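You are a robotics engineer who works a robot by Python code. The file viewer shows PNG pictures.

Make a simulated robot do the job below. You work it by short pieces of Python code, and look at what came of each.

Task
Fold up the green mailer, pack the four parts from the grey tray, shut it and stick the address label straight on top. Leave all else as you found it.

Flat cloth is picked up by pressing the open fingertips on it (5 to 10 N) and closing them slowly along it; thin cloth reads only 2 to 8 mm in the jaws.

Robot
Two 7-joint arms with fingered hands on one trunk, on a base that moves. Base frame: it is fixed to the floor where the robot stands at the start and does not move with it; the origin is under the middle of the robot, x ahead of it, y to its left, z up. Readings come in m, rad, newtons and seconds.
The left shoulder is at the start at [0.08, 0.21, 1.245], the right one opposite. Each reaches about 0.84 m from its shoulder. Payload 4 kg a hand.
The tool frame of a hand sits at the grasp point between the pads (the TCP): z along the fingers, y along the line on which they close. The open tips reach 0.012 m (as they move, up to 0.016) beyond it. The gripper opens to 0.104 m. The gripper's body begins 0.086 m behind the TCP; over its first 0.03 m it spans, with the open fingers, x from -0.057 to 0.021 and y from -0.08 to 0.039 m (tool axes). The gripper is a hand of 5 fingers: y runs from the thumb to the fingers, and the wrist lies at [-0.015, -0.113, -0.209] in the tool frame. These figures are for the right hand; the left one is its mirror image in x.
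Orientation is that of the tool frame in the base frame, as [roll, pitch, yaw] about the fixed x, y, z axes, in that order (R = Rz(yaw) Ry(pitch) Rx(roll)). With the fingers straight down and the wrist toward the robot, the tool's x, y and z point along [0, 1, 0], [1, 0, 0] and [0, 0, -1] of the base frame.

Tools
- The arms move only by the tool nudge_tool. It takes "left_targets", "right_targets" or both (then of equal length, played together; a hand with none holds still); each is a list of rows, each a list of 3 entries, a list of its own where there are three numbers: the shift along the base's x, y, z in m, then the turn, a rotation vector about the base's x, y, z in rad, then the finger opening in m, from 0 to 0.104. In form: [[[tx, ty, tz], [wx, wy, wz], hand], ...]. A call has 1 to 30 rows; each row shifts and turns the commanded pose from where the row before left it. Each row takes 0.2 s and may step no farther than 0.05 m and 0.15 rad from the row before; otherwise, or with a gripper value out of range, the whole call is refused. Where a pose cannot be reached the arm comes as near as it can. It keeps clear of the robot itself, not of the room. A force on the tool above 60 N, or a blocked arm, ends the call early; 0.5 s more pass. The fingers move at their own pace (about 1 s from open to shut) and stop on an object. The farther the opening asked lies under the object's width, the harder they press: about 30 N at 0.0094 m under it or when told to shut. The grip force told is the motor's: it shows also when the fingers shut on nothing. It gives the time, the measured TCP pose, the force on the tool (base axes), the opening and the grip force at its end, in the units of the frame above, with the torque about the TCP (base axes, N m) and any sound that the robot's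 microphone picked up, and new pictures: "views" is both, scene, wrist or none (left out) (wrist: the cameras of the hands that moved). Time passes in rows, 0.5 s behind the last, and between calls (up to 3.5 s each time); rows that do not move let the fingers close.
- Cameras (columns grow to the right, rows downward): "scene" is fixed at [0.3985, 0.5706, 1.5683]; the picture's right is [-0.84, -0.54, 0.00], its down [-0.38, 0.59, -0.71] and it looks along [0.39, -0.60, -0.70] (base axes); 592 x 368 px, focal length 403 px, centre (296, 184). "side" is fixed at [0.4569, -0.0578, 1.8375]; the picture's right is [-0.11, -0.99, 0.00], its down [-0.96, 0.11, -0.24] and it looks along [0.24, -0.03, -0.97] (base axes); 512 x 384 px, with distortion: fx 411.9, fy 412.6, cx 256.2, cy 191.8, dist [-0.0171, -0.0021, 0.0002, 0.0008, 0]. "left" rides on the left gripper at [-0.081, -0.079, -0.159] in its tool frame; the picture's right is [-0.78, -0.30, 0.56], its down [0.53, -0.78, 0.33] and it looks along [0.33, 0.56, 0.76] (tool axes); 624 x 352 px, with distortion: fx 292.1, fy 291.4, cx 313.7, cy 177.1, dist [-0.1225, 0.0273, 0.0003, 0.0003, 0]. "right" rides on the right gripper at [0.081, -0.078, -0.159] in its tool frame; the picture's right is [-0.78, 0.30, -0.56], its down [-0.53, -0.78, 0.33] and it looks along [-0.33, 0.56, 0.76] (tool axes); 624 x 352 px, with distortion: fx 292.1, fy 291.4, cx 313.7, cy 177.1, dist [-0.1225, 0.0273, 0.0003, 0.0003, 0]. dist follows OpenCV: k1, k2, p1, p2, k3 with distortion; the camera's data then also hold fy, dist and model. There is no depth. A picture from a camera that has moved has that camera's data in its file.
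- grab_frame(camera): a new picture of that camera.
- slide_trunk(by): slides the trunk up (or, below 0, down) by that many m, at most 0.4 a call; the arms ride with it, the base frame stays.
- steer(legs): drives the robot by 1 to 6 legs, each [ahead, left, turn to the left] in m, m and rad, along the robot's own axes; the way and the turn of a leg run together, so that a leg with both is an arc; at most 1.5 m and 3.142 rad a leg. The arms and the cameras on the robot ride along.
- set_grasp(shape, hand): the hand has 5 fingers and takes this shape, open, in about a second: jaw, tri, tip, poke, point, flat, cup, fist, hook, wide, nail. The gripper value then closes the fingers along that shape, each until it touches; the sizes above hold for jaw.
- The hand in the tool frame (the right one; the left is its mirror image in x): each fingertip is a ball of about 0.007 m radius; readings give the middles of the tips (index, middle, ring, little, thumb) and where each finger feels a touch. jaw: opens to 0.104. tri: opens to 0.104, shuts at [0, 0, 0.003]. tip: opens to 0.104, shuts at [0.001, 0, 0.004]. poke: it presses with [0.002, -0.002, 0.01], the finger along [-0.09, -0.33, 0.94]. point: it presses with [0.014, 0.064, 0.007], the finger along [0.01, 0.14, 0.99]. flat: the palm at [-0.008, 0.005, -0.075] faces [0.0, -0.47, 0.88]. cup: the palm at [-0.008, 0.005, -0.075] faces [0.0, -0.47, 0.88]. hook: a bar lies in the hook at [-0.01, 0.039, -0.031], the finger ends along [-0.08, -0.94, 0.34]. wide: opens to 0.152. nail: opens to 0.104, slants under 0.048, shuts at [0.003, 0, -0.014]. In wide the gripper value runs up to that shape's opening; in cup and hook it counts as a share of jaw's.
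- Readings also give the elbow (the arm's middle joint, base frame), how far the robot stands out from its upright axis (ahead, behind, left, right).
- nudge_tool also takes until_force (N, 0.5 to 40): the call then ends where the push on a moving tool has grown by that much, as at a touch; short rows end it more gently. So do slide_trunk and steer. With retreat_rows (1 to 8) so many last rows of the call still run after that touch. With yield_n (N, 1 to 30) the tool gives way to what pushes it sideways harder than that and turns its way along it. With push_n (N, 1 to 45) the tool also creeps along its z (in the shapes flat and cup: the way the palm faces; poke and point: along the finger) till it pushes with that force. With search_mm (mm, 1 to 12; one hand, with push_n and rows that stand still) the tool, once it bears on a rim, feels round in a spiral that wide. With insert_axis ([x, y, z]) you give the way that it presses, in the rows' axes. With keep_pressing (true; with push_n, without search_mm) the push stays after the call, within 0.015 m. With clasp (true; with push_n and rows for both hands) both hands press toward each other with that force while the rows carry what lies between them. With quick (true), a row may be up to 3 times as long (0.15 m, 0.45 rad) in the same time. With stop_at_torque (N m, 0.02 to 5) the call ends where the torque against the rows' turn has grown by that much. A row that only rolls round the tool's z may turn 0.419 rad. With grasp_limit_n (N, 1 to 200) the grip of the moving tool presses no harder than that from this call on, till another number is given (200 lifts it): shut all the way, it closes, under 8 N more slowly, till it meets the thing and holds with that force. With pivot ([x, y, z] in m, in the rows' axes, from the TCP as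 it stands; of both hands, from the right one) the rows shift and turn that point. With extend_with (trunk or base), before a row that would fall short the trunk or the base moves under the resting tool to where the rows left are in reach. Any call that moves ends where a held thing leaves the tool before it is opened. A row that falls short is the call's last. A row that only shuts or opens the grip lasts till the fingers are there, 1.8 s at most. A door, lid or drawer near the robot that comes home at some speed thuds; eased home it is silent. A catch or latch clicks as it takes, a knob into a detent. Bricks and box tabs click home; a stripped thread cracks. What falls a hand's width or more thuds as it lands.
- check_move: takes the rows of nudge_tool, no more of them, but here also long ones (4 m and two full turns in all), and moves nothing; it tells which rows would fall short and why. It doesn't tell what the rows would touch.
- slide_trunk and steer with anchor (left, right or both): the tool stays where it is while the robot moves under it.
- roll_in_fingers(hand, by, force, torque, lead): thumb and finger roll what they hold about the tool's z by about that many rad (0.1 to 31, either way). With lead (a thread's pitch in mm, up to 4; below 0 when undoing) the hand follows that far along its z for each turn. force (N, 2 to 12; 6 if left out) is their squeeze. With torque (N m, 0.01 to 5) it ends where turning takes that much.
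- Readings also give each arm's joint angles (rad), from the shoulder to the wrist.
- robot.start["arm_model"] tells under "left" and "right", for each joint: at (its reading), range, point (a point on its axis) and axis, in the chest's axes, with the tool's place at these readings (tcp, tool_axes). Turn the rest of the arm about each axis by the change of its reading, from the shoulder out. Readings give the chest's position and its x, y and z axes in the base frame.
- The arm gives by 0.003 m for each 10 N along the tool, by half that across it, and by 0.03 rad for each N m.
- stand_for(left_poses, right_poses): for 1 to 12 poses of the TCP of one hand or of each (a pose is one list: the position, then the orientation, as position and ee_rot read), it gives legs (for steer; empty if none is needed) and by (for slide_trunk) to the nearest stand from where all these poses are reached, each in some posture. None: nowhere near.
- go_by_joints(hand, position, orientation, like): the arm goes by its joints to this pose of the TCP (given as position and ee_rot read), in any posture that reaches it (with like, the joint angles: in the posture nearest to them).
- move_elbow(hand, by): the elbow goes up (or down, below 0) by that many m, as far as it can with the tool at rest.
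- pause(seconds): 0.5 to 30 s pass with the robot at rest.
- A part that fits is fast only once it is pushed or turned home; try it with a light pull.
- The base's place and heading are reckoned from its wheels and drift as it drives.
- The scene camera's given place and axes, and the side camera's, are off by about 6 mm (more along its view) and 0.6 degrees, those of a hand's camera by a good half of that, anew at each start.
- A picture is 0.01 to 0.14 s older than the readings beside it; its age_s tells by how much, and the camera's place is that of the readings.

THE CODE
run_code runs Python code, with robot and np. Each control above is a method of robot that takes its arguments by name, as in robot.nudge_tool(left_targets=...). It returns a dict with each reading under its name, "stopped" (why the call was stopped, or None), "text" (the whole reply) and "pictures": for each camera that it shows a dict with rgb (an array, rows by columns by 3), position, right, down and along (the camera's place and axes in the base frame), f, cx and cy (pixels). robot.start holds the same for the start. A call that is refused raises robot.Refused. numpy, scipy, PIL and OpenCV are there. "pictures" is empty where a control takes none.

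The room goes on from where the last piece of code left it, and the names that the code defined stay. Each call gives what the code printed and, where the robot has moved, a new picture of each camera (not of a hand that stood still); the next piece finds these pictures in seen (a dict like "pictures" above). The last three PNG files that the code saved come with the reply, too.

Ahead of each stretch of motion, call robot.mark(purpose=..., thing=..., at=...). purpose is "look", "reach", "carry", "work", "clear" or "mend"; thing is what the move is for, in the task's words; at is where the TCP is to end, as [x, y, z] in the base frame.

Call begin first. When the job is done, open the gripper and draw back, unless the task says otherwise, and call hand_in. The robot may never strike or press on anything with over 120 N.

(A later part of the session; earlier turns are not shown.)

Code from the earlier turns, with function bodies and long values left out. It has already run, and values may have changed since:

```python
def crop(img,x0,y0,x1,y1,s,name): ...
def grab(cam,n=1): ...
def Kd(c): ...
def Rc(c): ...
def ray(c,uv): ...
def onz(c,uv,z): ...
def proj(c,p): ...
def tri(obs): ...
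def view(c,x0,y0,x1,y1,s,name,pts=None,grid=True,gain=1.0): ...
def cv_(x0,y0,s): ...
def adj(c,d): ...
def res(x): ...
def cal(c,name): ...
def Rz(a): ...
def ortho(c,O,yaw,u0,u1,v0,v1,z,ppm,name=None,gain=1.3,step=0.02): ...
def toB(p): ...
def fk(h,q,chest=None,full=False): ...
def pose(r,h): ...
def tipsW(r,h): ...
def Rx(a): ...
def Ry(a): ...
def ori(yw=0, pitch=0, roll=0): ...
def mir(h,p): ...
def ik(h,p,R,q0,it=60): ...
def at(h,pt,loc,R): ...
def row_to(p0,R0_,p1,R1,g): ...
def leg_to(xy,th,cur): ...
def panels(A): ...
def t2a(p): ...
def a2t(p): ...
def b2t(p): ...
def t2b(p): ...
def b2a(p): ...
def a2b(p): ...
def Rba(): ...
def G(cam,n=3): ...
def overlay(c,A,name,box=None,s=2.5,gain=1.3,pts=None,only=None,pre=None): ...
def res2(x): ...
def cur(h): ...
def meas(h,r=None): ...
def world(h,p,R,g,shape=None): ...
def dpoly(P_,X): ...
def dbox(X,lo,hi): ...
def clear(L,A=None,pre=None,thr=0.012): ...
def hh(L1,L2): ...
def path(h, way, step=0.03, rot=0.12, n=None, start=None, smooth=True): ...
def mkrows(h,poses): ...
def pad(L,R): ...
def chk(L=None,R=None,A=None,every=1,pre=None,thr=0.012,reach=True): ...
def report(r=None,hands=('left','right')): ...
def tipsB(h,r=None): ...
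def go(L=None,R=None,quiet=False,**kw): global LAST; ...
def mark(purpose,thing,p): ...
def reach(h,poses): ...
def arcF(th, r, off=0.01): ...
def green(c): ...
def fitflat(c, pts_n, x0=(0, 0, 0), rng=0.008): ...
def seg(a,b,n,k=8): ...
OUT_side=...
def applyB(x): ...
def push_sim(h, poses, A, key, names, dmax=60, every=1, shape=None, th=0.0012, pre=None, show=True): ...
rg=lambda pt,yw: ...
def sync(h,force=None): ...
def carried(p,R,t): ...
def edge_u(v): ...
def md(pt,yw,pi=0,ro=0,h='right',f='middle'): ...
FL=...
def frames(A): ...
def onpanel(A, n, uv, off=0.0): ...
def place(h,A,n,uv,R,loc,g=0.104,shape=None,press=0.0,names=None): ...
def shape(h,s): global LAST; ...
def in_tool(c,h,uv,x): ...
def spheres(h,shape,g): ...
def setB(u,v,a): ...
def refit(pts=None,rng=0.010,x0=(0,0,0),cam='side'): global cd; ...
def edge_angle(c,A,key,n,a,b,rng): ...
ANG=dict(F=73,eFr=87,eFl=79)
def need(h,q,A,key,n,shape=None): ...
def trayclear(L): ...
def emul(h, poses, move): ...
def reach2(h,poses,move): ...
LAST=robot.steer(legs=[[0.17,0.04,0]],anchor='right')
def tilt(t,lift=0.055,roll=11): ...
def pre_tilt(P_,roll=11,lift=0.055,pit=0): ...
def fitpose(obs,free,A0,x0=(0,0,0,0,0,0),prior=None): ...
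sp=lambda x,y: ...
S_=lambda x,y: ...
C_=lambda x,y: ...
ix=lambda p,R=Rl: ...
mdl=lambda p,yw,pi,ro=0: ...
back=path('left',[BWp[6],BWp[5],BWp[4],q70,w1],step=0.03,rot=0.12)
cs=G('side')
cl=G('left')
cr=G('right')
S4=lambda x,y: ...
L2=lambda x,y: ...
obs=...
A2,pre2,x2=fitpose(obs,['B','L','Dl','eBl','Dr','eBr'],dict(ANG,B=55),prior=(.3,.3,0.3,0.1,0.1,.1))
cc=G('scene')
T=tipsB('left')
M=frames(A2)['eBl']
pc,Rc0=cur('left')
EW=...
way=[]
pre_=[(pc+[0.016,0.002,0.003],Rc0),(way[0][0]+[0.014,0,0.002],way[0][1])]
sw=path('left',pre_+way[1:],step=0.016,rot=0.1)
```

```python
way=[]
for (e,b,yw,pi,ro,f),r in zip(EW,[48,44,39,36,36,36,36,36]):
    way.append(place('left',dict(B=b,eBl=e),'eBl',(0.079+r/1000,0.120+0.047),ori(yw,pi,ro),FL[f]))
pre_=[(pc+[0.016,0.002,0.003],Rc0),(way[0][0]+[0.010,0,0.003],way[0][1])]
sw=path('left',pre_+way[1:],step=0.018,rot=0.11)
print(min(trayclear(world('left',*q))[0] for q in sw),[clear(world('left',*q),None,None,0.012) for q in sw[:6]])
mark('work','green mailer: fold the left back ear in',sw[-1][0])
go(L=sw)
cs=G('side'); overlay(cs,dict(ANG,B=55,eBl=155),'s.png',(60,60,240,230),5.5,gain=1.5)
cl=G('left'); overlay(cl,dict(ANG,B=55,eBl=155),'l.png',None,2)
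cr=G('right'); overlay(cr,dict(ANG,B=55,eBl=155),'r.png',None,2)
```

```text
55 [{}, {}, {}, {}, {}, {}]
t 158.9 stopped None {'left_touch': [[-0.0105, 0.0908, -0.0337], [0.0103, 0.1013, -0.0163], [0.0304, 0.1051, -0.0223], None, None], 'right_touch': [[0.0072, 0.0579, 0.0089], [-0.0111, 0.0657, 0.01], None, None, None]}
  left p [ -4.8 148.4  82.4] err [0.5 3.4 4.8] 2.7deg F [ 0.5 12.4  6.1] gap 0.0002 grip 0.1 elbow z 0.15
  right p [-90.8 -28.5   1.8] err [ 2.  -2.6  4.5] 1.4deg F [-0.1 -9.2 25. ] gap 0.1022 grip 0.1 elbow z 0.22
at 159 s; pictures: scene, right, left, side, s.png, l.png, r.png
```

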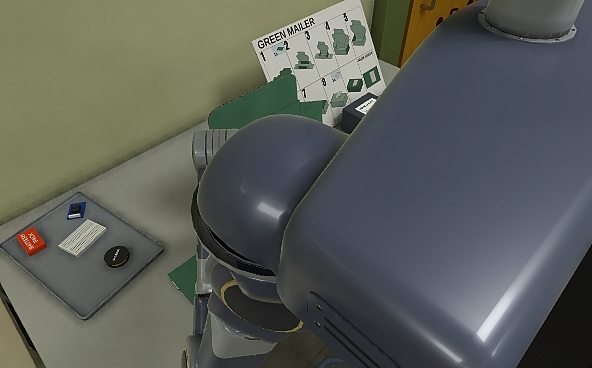

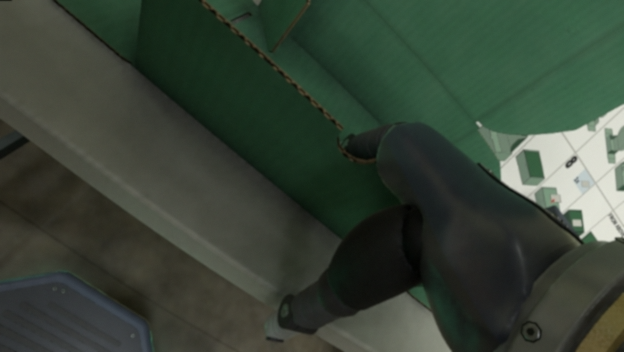

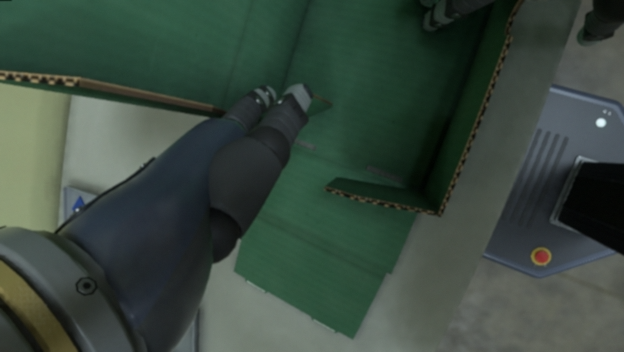

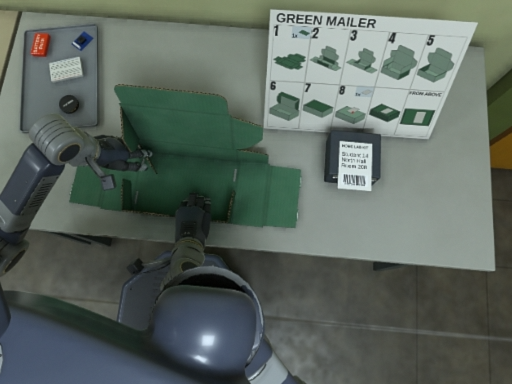

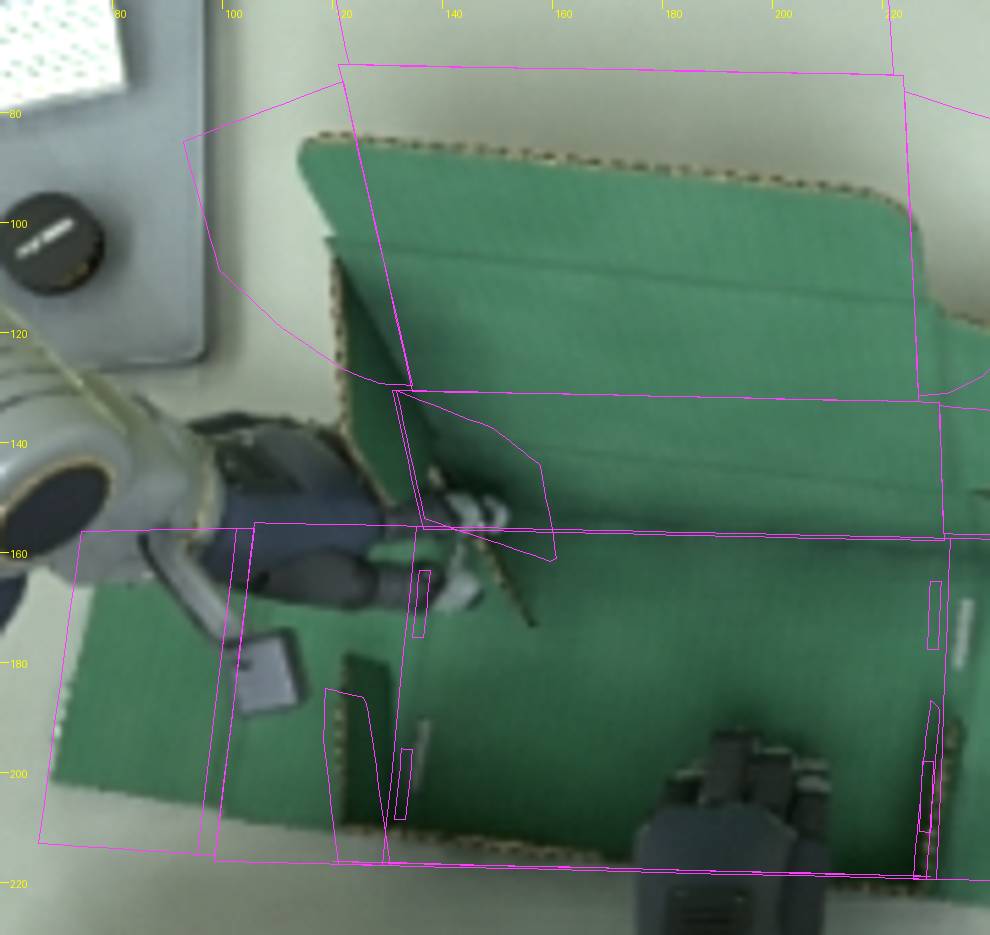

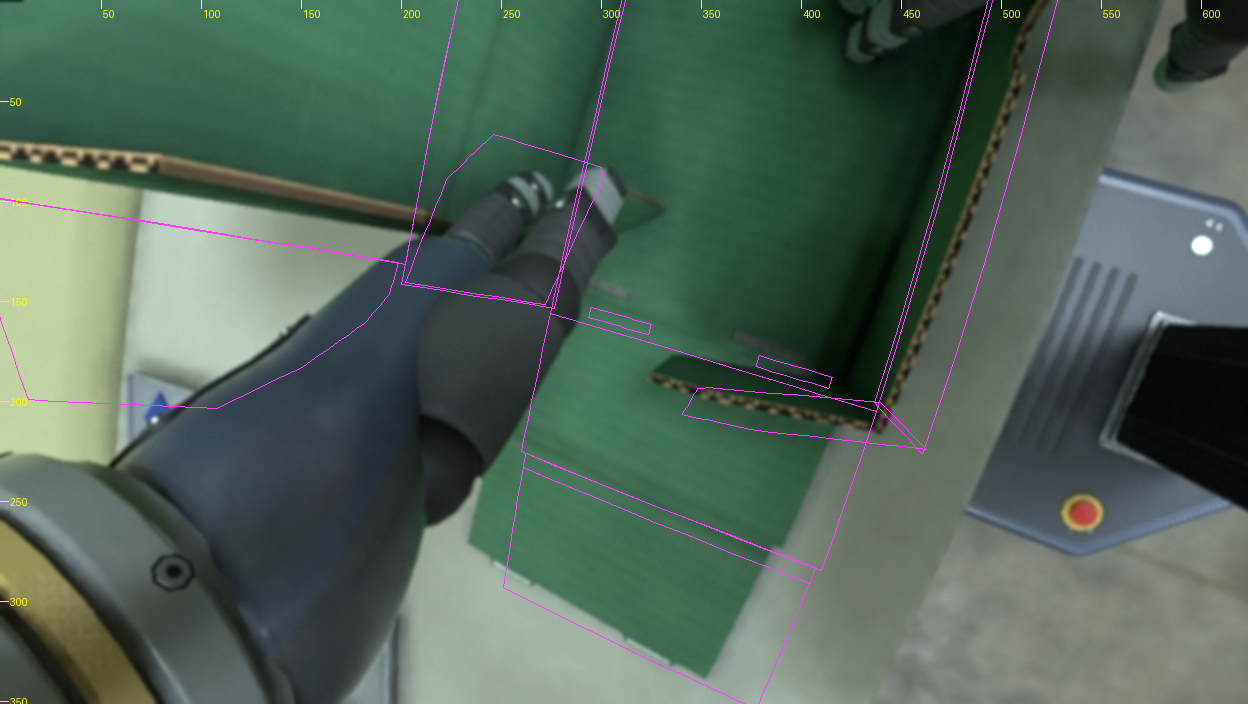

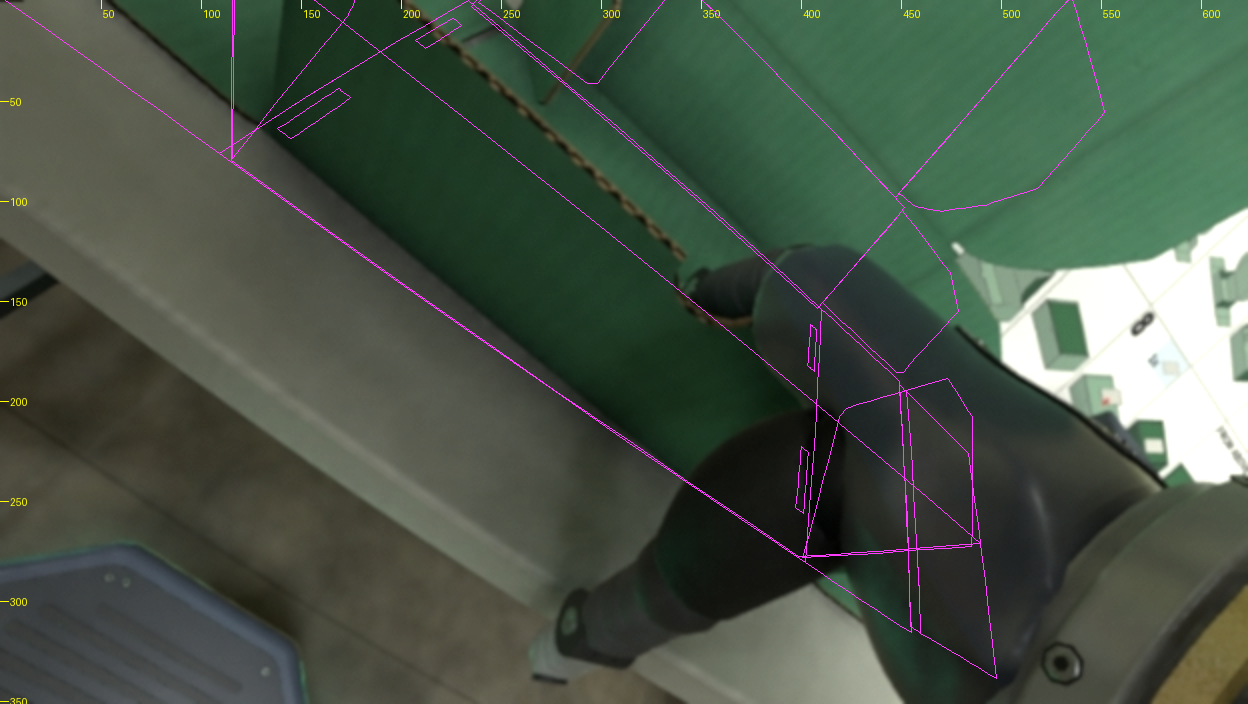

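```python
refit(pts=OUT_side,x0=(0.0,-0.008,-0.07))
print(np.round(tipsB('left')*1000)); print(np.round(tipsB('right')*1000))
print([k for k in LAST.keys()])
print(LAST['left_fingertips'] if 'left_fingertips' in LAST else '')
A3=dict(ANG,B=88,eBl=115,Dl=80,L=0)
overlay(cs,A3,'s.png',(100,90,190,190),10,gain=1.8)
view(cl,180,30,400,170,5.5,'l.png',gain=1.6)
view(cr,180,0,400,100,5.5,'r.png',gain=1.6)
```

```text
shift [  3.5 -10.   -5.2] (32, 0.669423166904361) box [ -1.1 -23.4  -1. ] -1.4
[[ 55.  86.  63.]
 [ 59. 115.  47.]
 [ 76. 125.  59.]
 [ 74. 154.  79.]
 [ 11.  82.  98.]]
[[ -35.  -12.    7.]
 [ -28.  -31.    7.]
 [ -29.  -46.   10.]
 [ -32.  -62.   28.]
 [-150.  -35.   -8.]]
['stopped', 'text', 'clock', 'left_position', 'left_ee_rot', 'left_contact_force', 'left_torque', 'left_finger_gap', 'left_finger_force', 'left_shape', 'left_fingertips', 'left_touch', 'left_joint angles', 'left_elbow', 'right_position', 'right_ee_rot', 'right_contact_force', 'right_still pressing with', 'right_torque', 'right_finger_gap', 'right_finger_force', 'right_shape', 'right_fingertips', 'right_touch', 'right_joint angles', 'right_elbow', "left joints allow a turn about the tool's z of", 'trunk travel left (down, up)', 'robot x, y, heading', 'stands out', 'chest position', 'chest axes', 'pictures']
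[[-0.0116, 0.1015, -0.0308], [0.0141, 0.0967, -0.0099], [0.0324, 0.0979, -0.0236], [0.0549, 0.0728, -0.0323], [-0.0399, 0.0562, -0.0472]]
at 159 s; pictures: s.png, l.png, r.png
```

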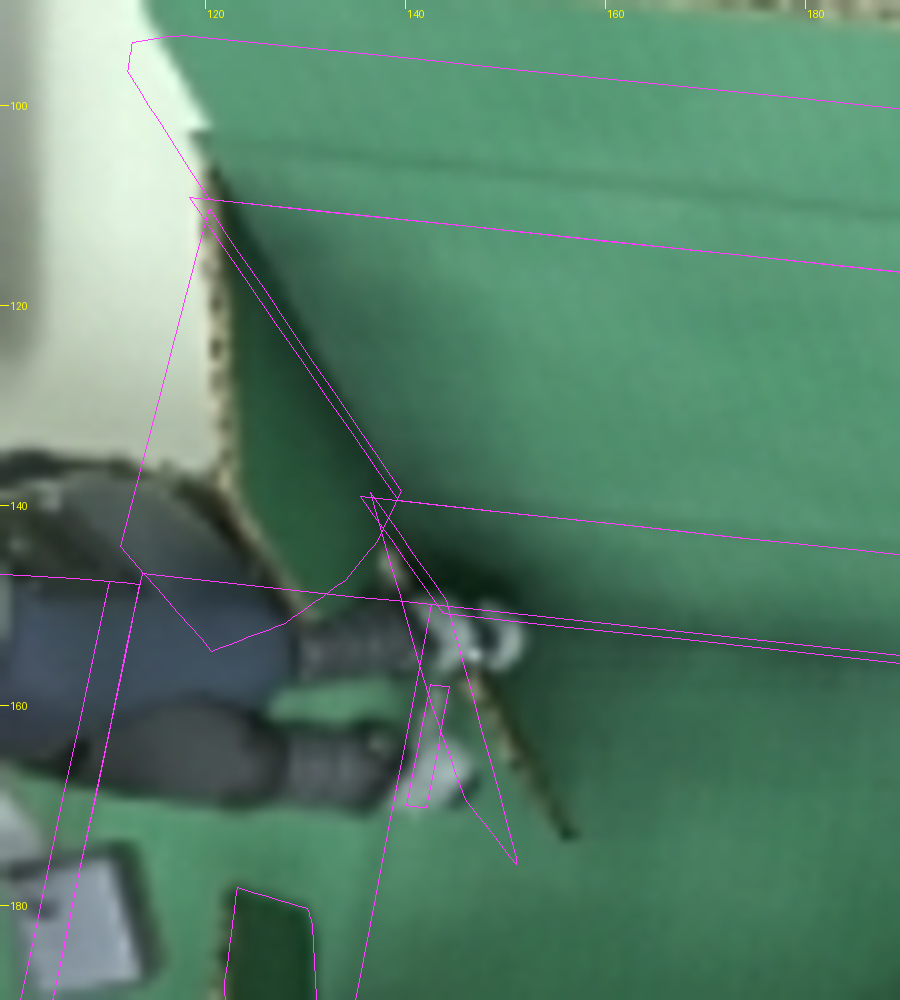

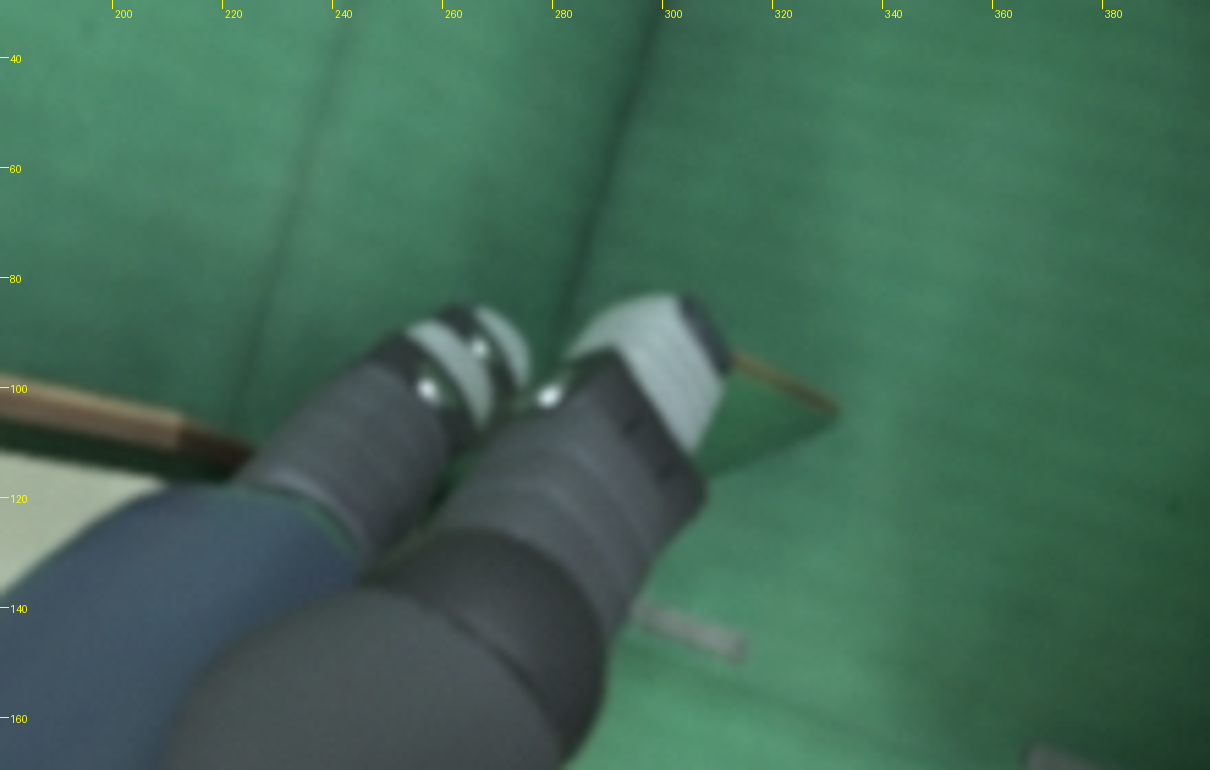

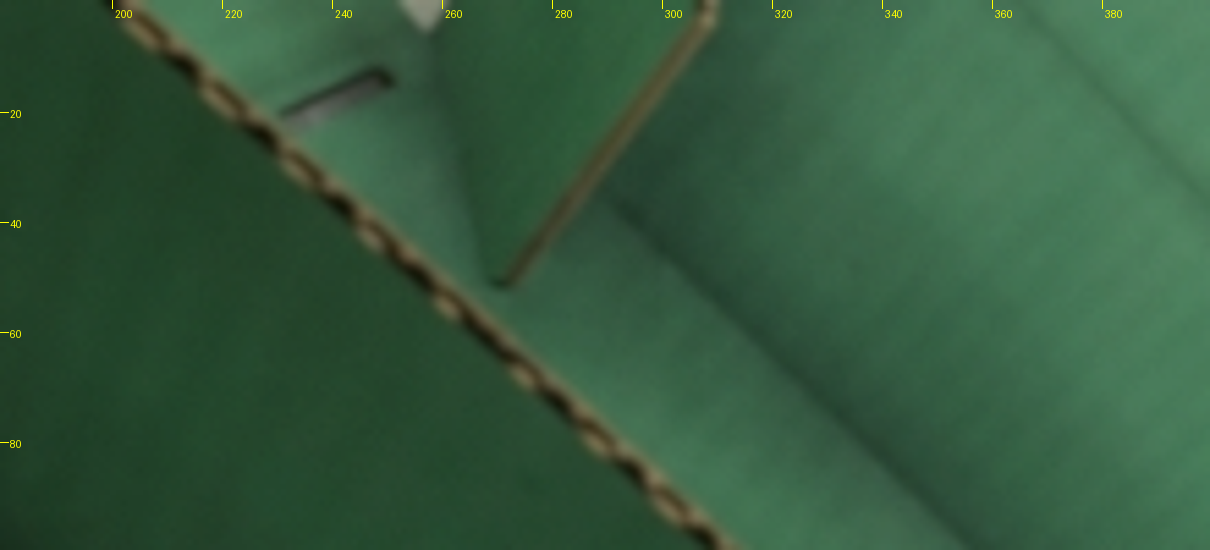

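```python
sync('left'); pc,Rc0=cur('left')
q1=(pc+[-0.008,0.022,0.012],Rc0); q2=mdl((36,160,72),-48,-22,0); q3=mdl((24,178,50),-52,-18,0)
Lp=path('left',[q1,q2,q3],step=0.02)
for q in Lp: print(np.round((q[0]+q[1]@mir('left',FL['middle']))*1000),clear(world('left',*q),dict(ANG,B=70,eBl=58,Dl=28),None,0.01))
print(reach('left',Lp))
mark('mend','green mailer: left back ear',Lp[-1][0])
go(L=Lp)
cs=G('side'); overlay(cs,dict(ANG,B=70,eBl=58,Dl=28),'s.png',(60,40,280,230),4.5,gain=1.5)
cl=G('left'); overlay(cl,dict(ANG,B=70,eBl=58,Dl=28),'l.png',None,2)
```

```text
[ 62. 118.  57.] {'eBl': 'ring -7'}
[ 56. 131.  62.] {'eBl': 'ring -0'}
[ 49. 141.  66.] {'eBl': 'middle 1'}
[ 42. 151.  69.] {'eBl': 'middle -4'}
[ 35. 161.  67.] {'eBl': 'middle -4'}
[ 29. 170.  60.] {'eBl': 'middle 4'}
[ 24. 178.  50.] {}
['every row is in reach']
t 160.8 stopped None {'right_touch': [None, [-0.0098, 0.0637, 0.0112], None, None, None]}
  left p [-49.8 253.2  64.6] err [-0.  -1.9  0. ] 3.0deg F [0.4 0.2 0.7] gap 0.0958 grip 0.0 elbow z 0.14
  right p [-91.  -28.2   3.1] err [ 3.5 -3.8  5.8] 1.5deg F [ 1.4 -9.3 28.5] gap 0.1021 grip 0.0 elbow z 0.22
at 161 s; pictures: scene, left, side, s.png, l.png
```

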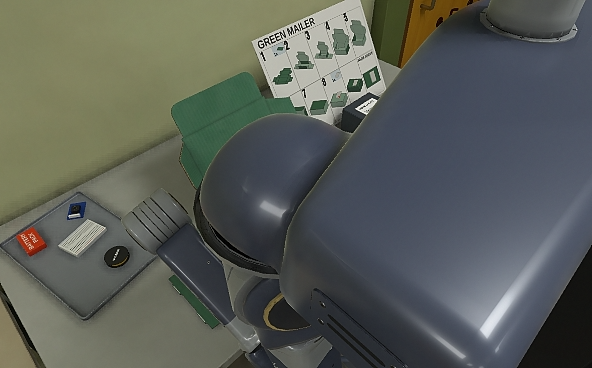

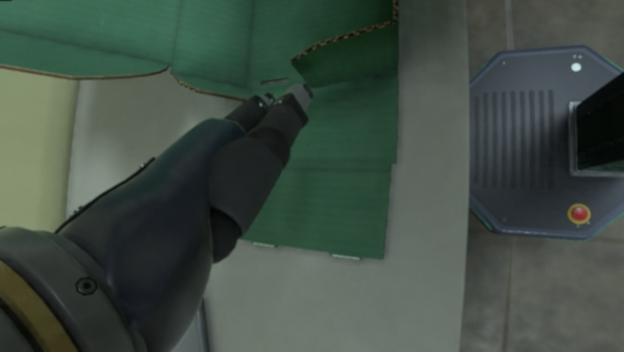

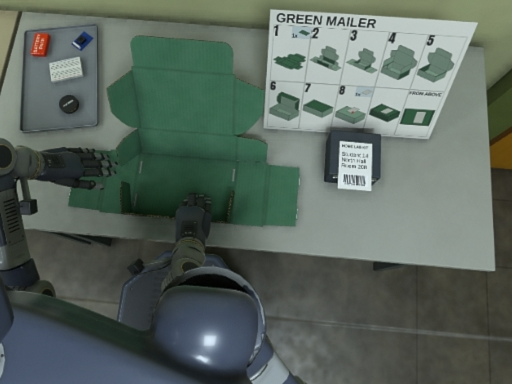

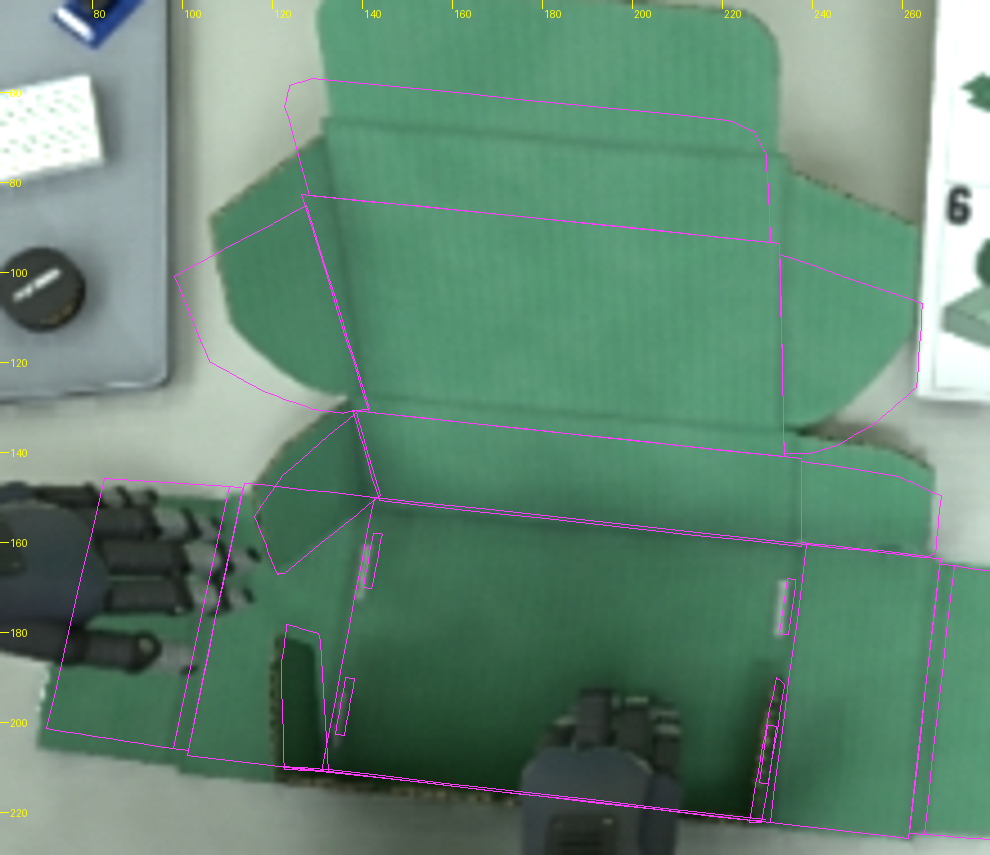

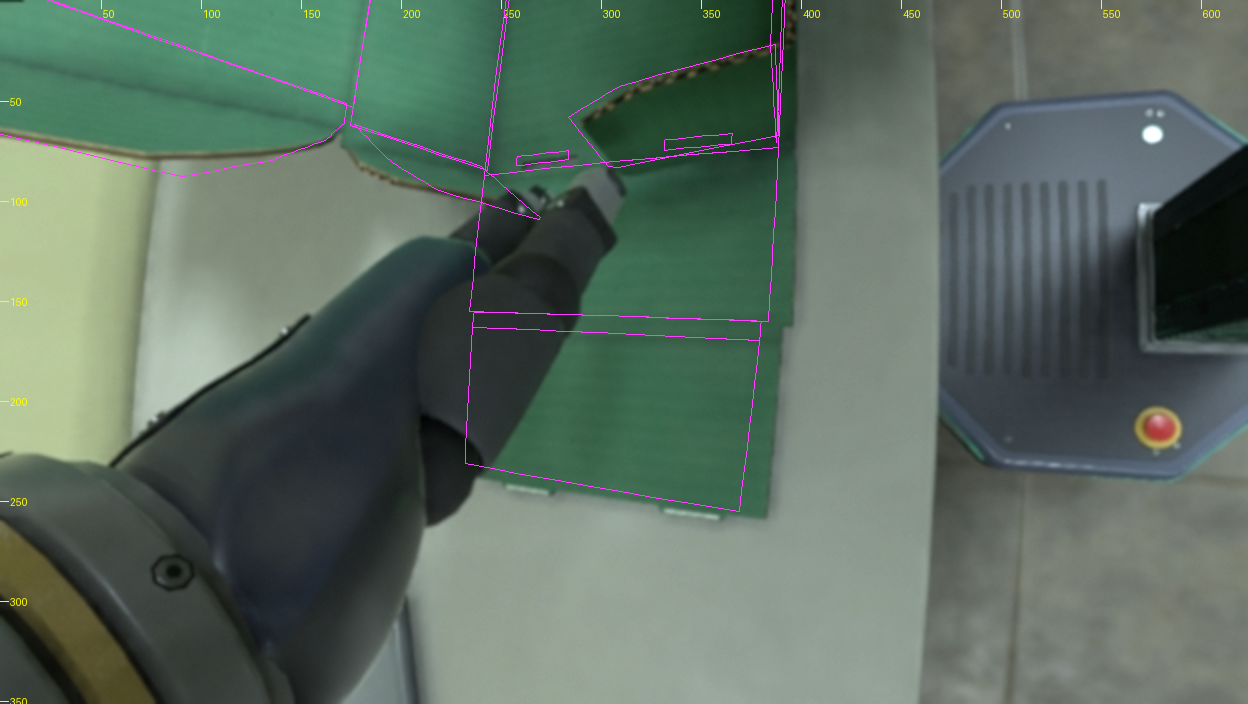

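```python
sync('left')
refit(pts=OUT_side,x0=(0.0,0.003,0.025))
view(cs,100,30,280,180,6,'s.png',gain=1.6)
view(cl,120,0,420,140,4,'l.png',gain=1.8)
cr=G('right'); view(cr,150,0,624,200,2.6,'r.png',gain=1.4)
print(np.round(tipsB('left')*1000))
```

```text
shift [-3.2  1.2  1.4] (32, 0.5183270009637712) box [ -4.3 -22.2  -1. ] 0.0
[[  6. 165.  56.]
 [ 28. 168.  50.]
 [ 42. 189.  56.]
 [ 51. 217.  72.]
 [-35. 174.  92.]]
at 161 s; pictures: s.png, l.png, r.png
```

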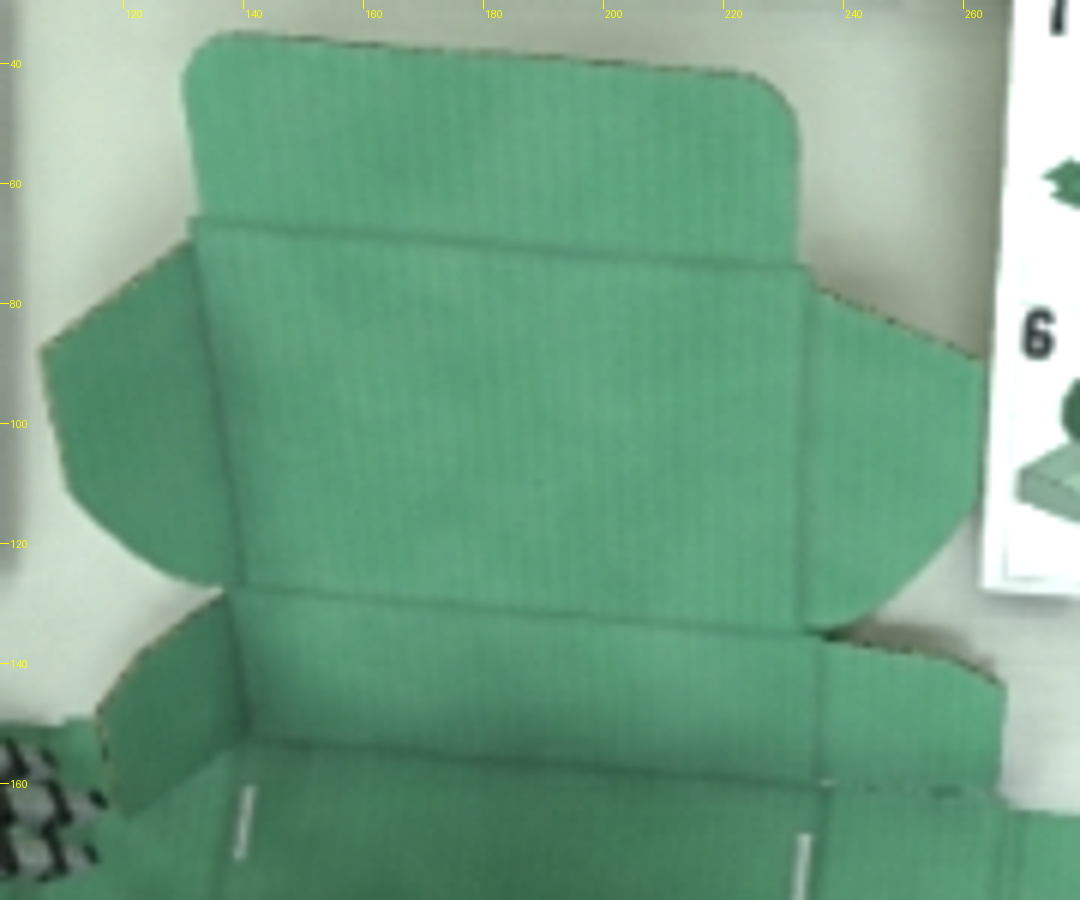

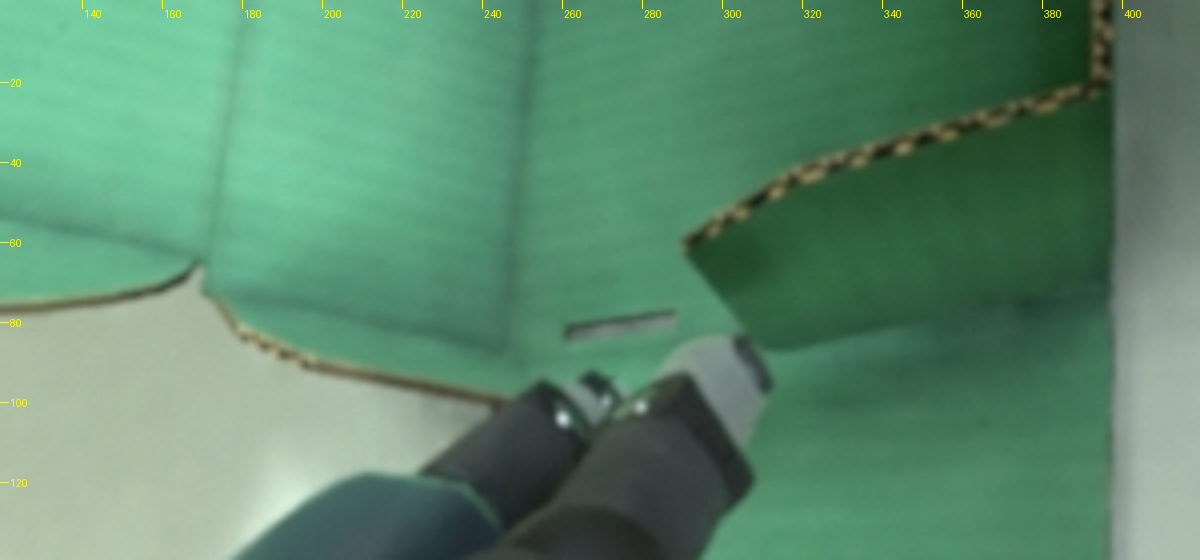

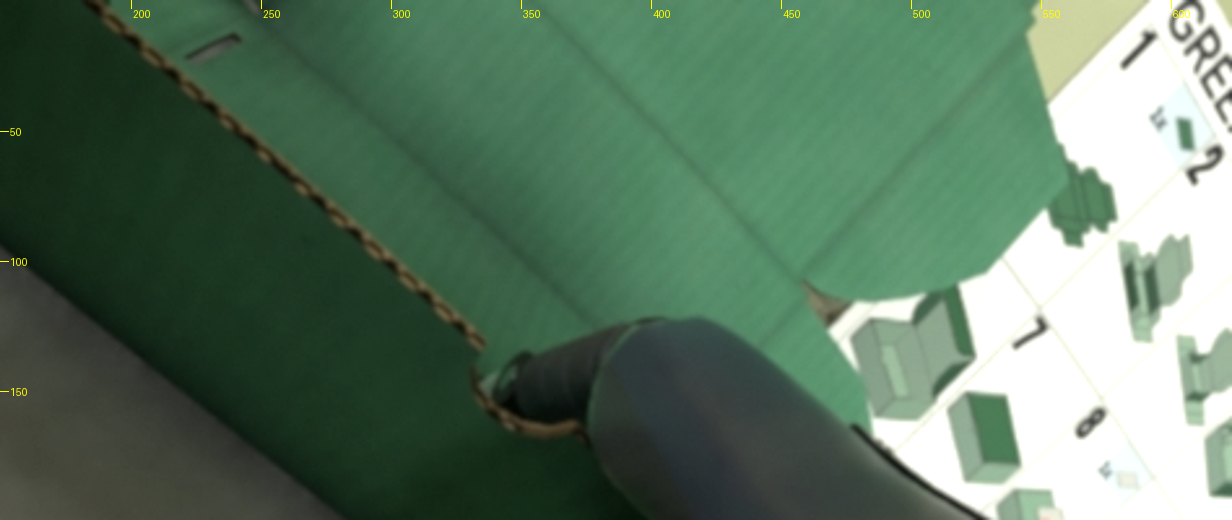

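```python
K=lambda x0,y0,s:(lambda x,y:np.array([x0+x/s-.5,y0+y/s-.5]))
a,b,c_=K(100,30,6),K(120,0,4),K(150,0,2.6)
obs=[(cs,'L',(308,111),a(190,216)),(cs,'L',(308,-111),a(806,268)),(cs,'L',(154,111),a(243,588)),(cs,'L',(154,-111),a(800,632)),(cs,'Dl',(279,178),a(40,350)),(cs,'Dl',(220,178),a(68,490)),(cs,'Dr',(279,-178),a(985,360)),
(cs,'eBl',(136,195),a(96,712)),(cs,'eBl',(148,172),a(138,655)),(cs,'eBl',(84,194),a(120,822)),(cs,'eBr',(136,-195),a(1005,686)),(cs,'eBr',(148,-172),a(950,658)),(cs,'T',(377,0),a(490,52)),
(cl,'eBl',(148,172),b(238,330)),(cl,'eBl',(136,195),b(310,366)),(cl,'eFl',(-136,195),b(686,243)),(cl,'eFl',(-148,172),b(795,178)),(cl,'F',(-154,120),b(1098,88)),(cl,'L',(154,111),b(203,262)),(cr,'L',(154,-111),c_(803,278))]
A2,pre2,x2=fitpose(obs,['B','L','T','Dl','eBl','Dr','eBr','F','eFl'],dict(ANG,B=57,eBl=57,Dl=28),prior=(1,1,0.3,0.1,0.1,.3))
overlay(cs,A2,'s.png',(100,30,280,230),5,gain=1.6)
overlay(cl,A2,'l.png',(120,0,420,140),4,gain=1.6)
```

```text
pose [ 0.9  1.5  0.3 -0.  -0.1  0.1] {'B': np.float64(54.8), 'L': np.float64(-0.4), 'T': np.float64(-2.8), 'Dl': np.float64(46.4), 'eBl': np.float64(62.7), 'Dr': np.float64(1.5), 'eBr': np.float64(-0.1), 'F': np.float64(79.7), 'eFl': np.float64(79.0)} rms 1.08
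at 161 s; pictures: s.png, l.png
```

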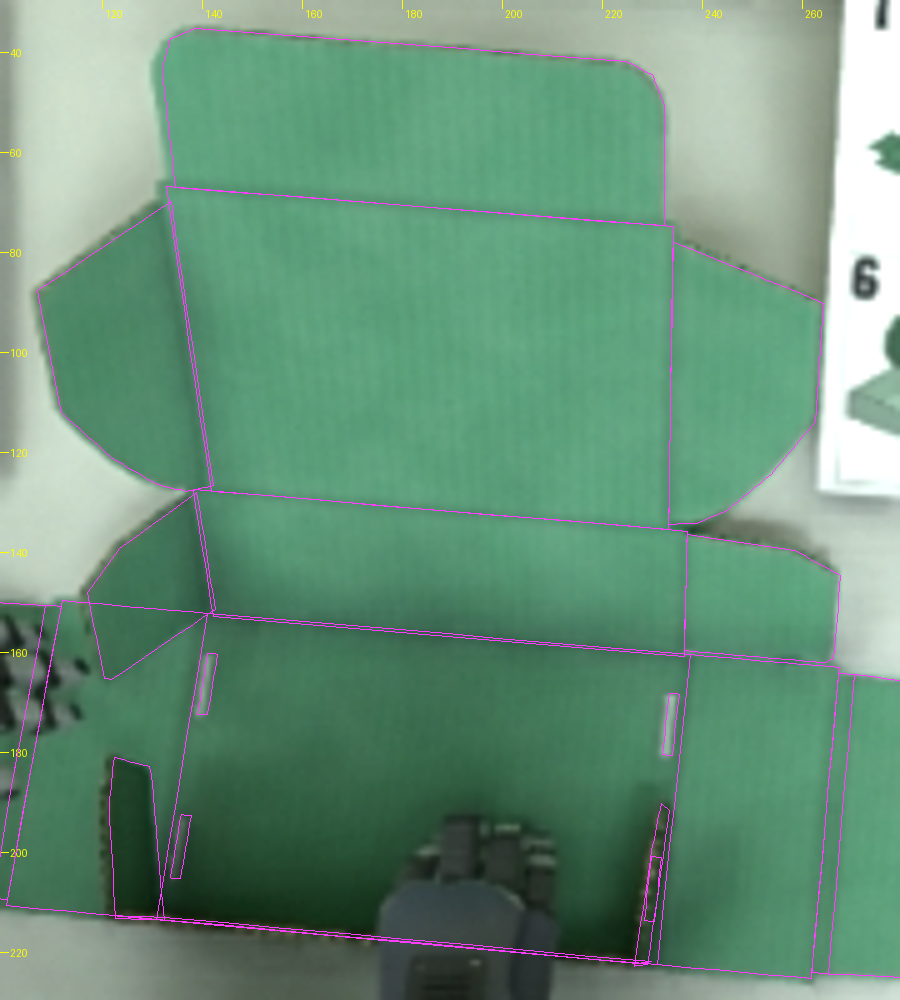

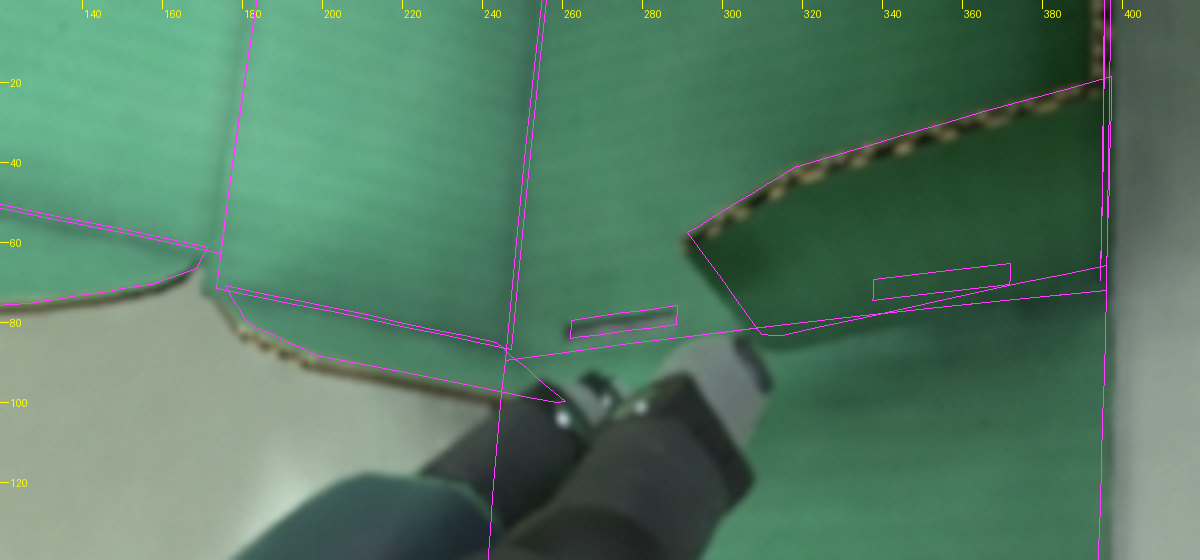

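```python
ANG.update(B=55,L=0,Dl=46,eBl=63,F=80)
EW2=[(63,55,-54,-20),(85,56,-56,-22),(108,55,-52,-25),(130,52,-44,-28),(152,49,-36,-30)]
way=[]
for e,b,yw,pi in EW2:
    q=place('left',dict(B=b,eBl=e),'eBl',(0.079+0.027,0.120+0.050),ori(yw,pi,0),FL['middle']); way.append(q)
    W=world('left',*q); M=frames(dict(B=b,eBl=e))['eBl']
    tips=np.array([q[0]+q[1]@mir('left',FL[f]) for f in('index','middle','ring')])
    print(e,np.round(tips[1]*1000),np.round((tips-M[:3,3])@M[:3,:3]*1000).tolist(),clear(W,dict(ANG,B=b,eBl=e),None,0.012))
sw=path('left',way,step=0.016,rot=0.11)
for b in (48,62):
    print('B',b); push_sim('left',sw,dict(ANG,B=b),'eBl',['eBl'],every=2)
print(len(sw),reach('left',sw),hh(world('left',*sw[-1]),world('right',*meas('right'),0.1)))
```

```text
63 [ 67. 165.  40.] [[99.0, 188.0, -10.0], [106.0, 170.0, -26.0], [120.0, 171.0, -45.0]] {'eBl': 'index 2'}
85 [ 54. 141.  48.] [[99.0, 193.0, -10.0], [106.0, 170.0, -18.0], [121.0, 163.0, -36.0]] {'eBl': 'index 2'}
108 [ 53. 114.  50.] [[100.0, 195.0, -11.0], [106.0, 170.0, -11.0], [120.0, 157.0, -26.0]] {'eBl': 'index 2'}
130 [60. 96. 48.] [[100.0, 194.0, -17.0], [106.0, 170.0, -12.0], [120.0, 154.0, -24.0]] {'eBl': 'middle 2'}
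152 [72. 81. 40.] [[100.0, 192.0, -23.0], [106.0, 170.0, -12.0], [118.0, 151.0, -20.0]] {'eBl': 'middle 2'}
B 48
0 eBl 63.0 {'index': 6, 'middle': 10} {}
2 eBl 71.0 {'index': 0} {}
4 eBl 94.0 {'index': 0, 'middle': 5} {}
6 eBl 114.0 {'index': 0, 'middle': 0} {}
8 eBl 138.0 {'index': 7, 'middle': 0, 'ring': 11} {}
9 eBl 150.0 {'index': 10, 'middle': 0, 'ring': 8} {}
B 62
0 eBl 63.0 {'index': 3} {}
2 eBl 70.0 {'index': 0} {}
4 eBl 94.0 {'index': 0, 'middle': 5} {}
6 eBl 117.0 {'index': 2, 'middle': 0} {}
8 eBl 145.0 {'index': 10, 'middle': 0, 'ring': 6} {}
9 eBl 158.0 {'middle': 0, 'ring': 3} {}
10 ['every row is in reach'] thumb-index 78
at 161 s; pictures: scene, side
```

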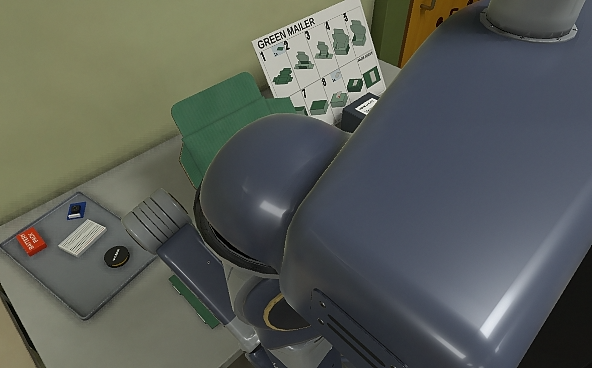

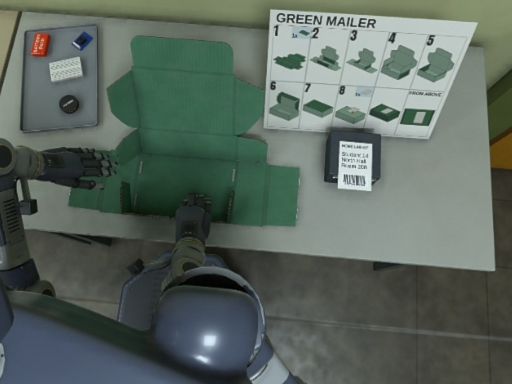

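```python
way=[]
for (e,b,yw,pi),rho in zip(EW2,(42,40,40,43,47)):
    way.append(place('left',dict(B=b,eBl=e),'eBl',(0.079+0.029,0.120+rho/1000),ori(yw,pi,0),FL['middle']))
sw=path('left',way,step=0.014,rot=0.11)
push_sim('left',sw,dict(ANG,B=52),'eBl',['eBl'],every=2)
mark('work','green mailer: fold the left back ear in',sw[-1][0])
go(L=sw)
print(np.round(tipsB('left')*1000))
Ax=dict(ANG,B=50,eBl=150)
cs=G('side'); overlay(cs,Ax,'s.png',(100,90,200,190),9,gain=1.6)
cl=G('left'); overlay(cl,Ax,'l.png',(120,0,460,190),3.6,gain=1.6)
cr=G('right'); overlay(cr,Ax,'r.png',(150,0,624,200),2.6,gain=1.4)
```

```text
0 eBl 63.0 {'index': 7, 'middle': 9} {}
2 eBl 65.0 {'index': 0} {}
4 eBl 81.0 {'index': 0, 'middle': 9} {}
6 eBl 102.0 {'index': 0, 'middle': 2} {}
8 eBl 121.0 {'index': 2, 'middle': 0} {}
10 eBl 142.0 {'index': 8, 'middle': 0, 'ring': 9} {}
11 eBl 152.0 {'index': 11, 'middle': 0, 'ring': 7} {}
t 164.5 stopped None {'left_touch': [None, [0.0062, 0.1155, -0.0201], None, None, None], 'right_touch': [None, [-0.0108, 0.063, 0.0115], None, None, None]}
  left p [-12.3 133.7  76.1] err [ 1.2 -0.4 -1.2] 0.4deg F [-0.3  0.5  0.8] gap 0.0958 grip 0.0 elbow z 0.16
  right p [-86.4 -23.    1.2] err [5.4 0.4 3.9] 0.9deg F [ 6.9 -1.7 28. ] gap 0.102 grip 0.1 elbow z 0.22
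[[ 58.  68.  50.]
 [ 77.  82.  41.]
 [ 84. 104.  50.]
 [ 84. 130.  69.]
 [ 23.  59.  89.]]
at 165 s; pictures: scene, right, left, side, s.png, l.png, r.png
```

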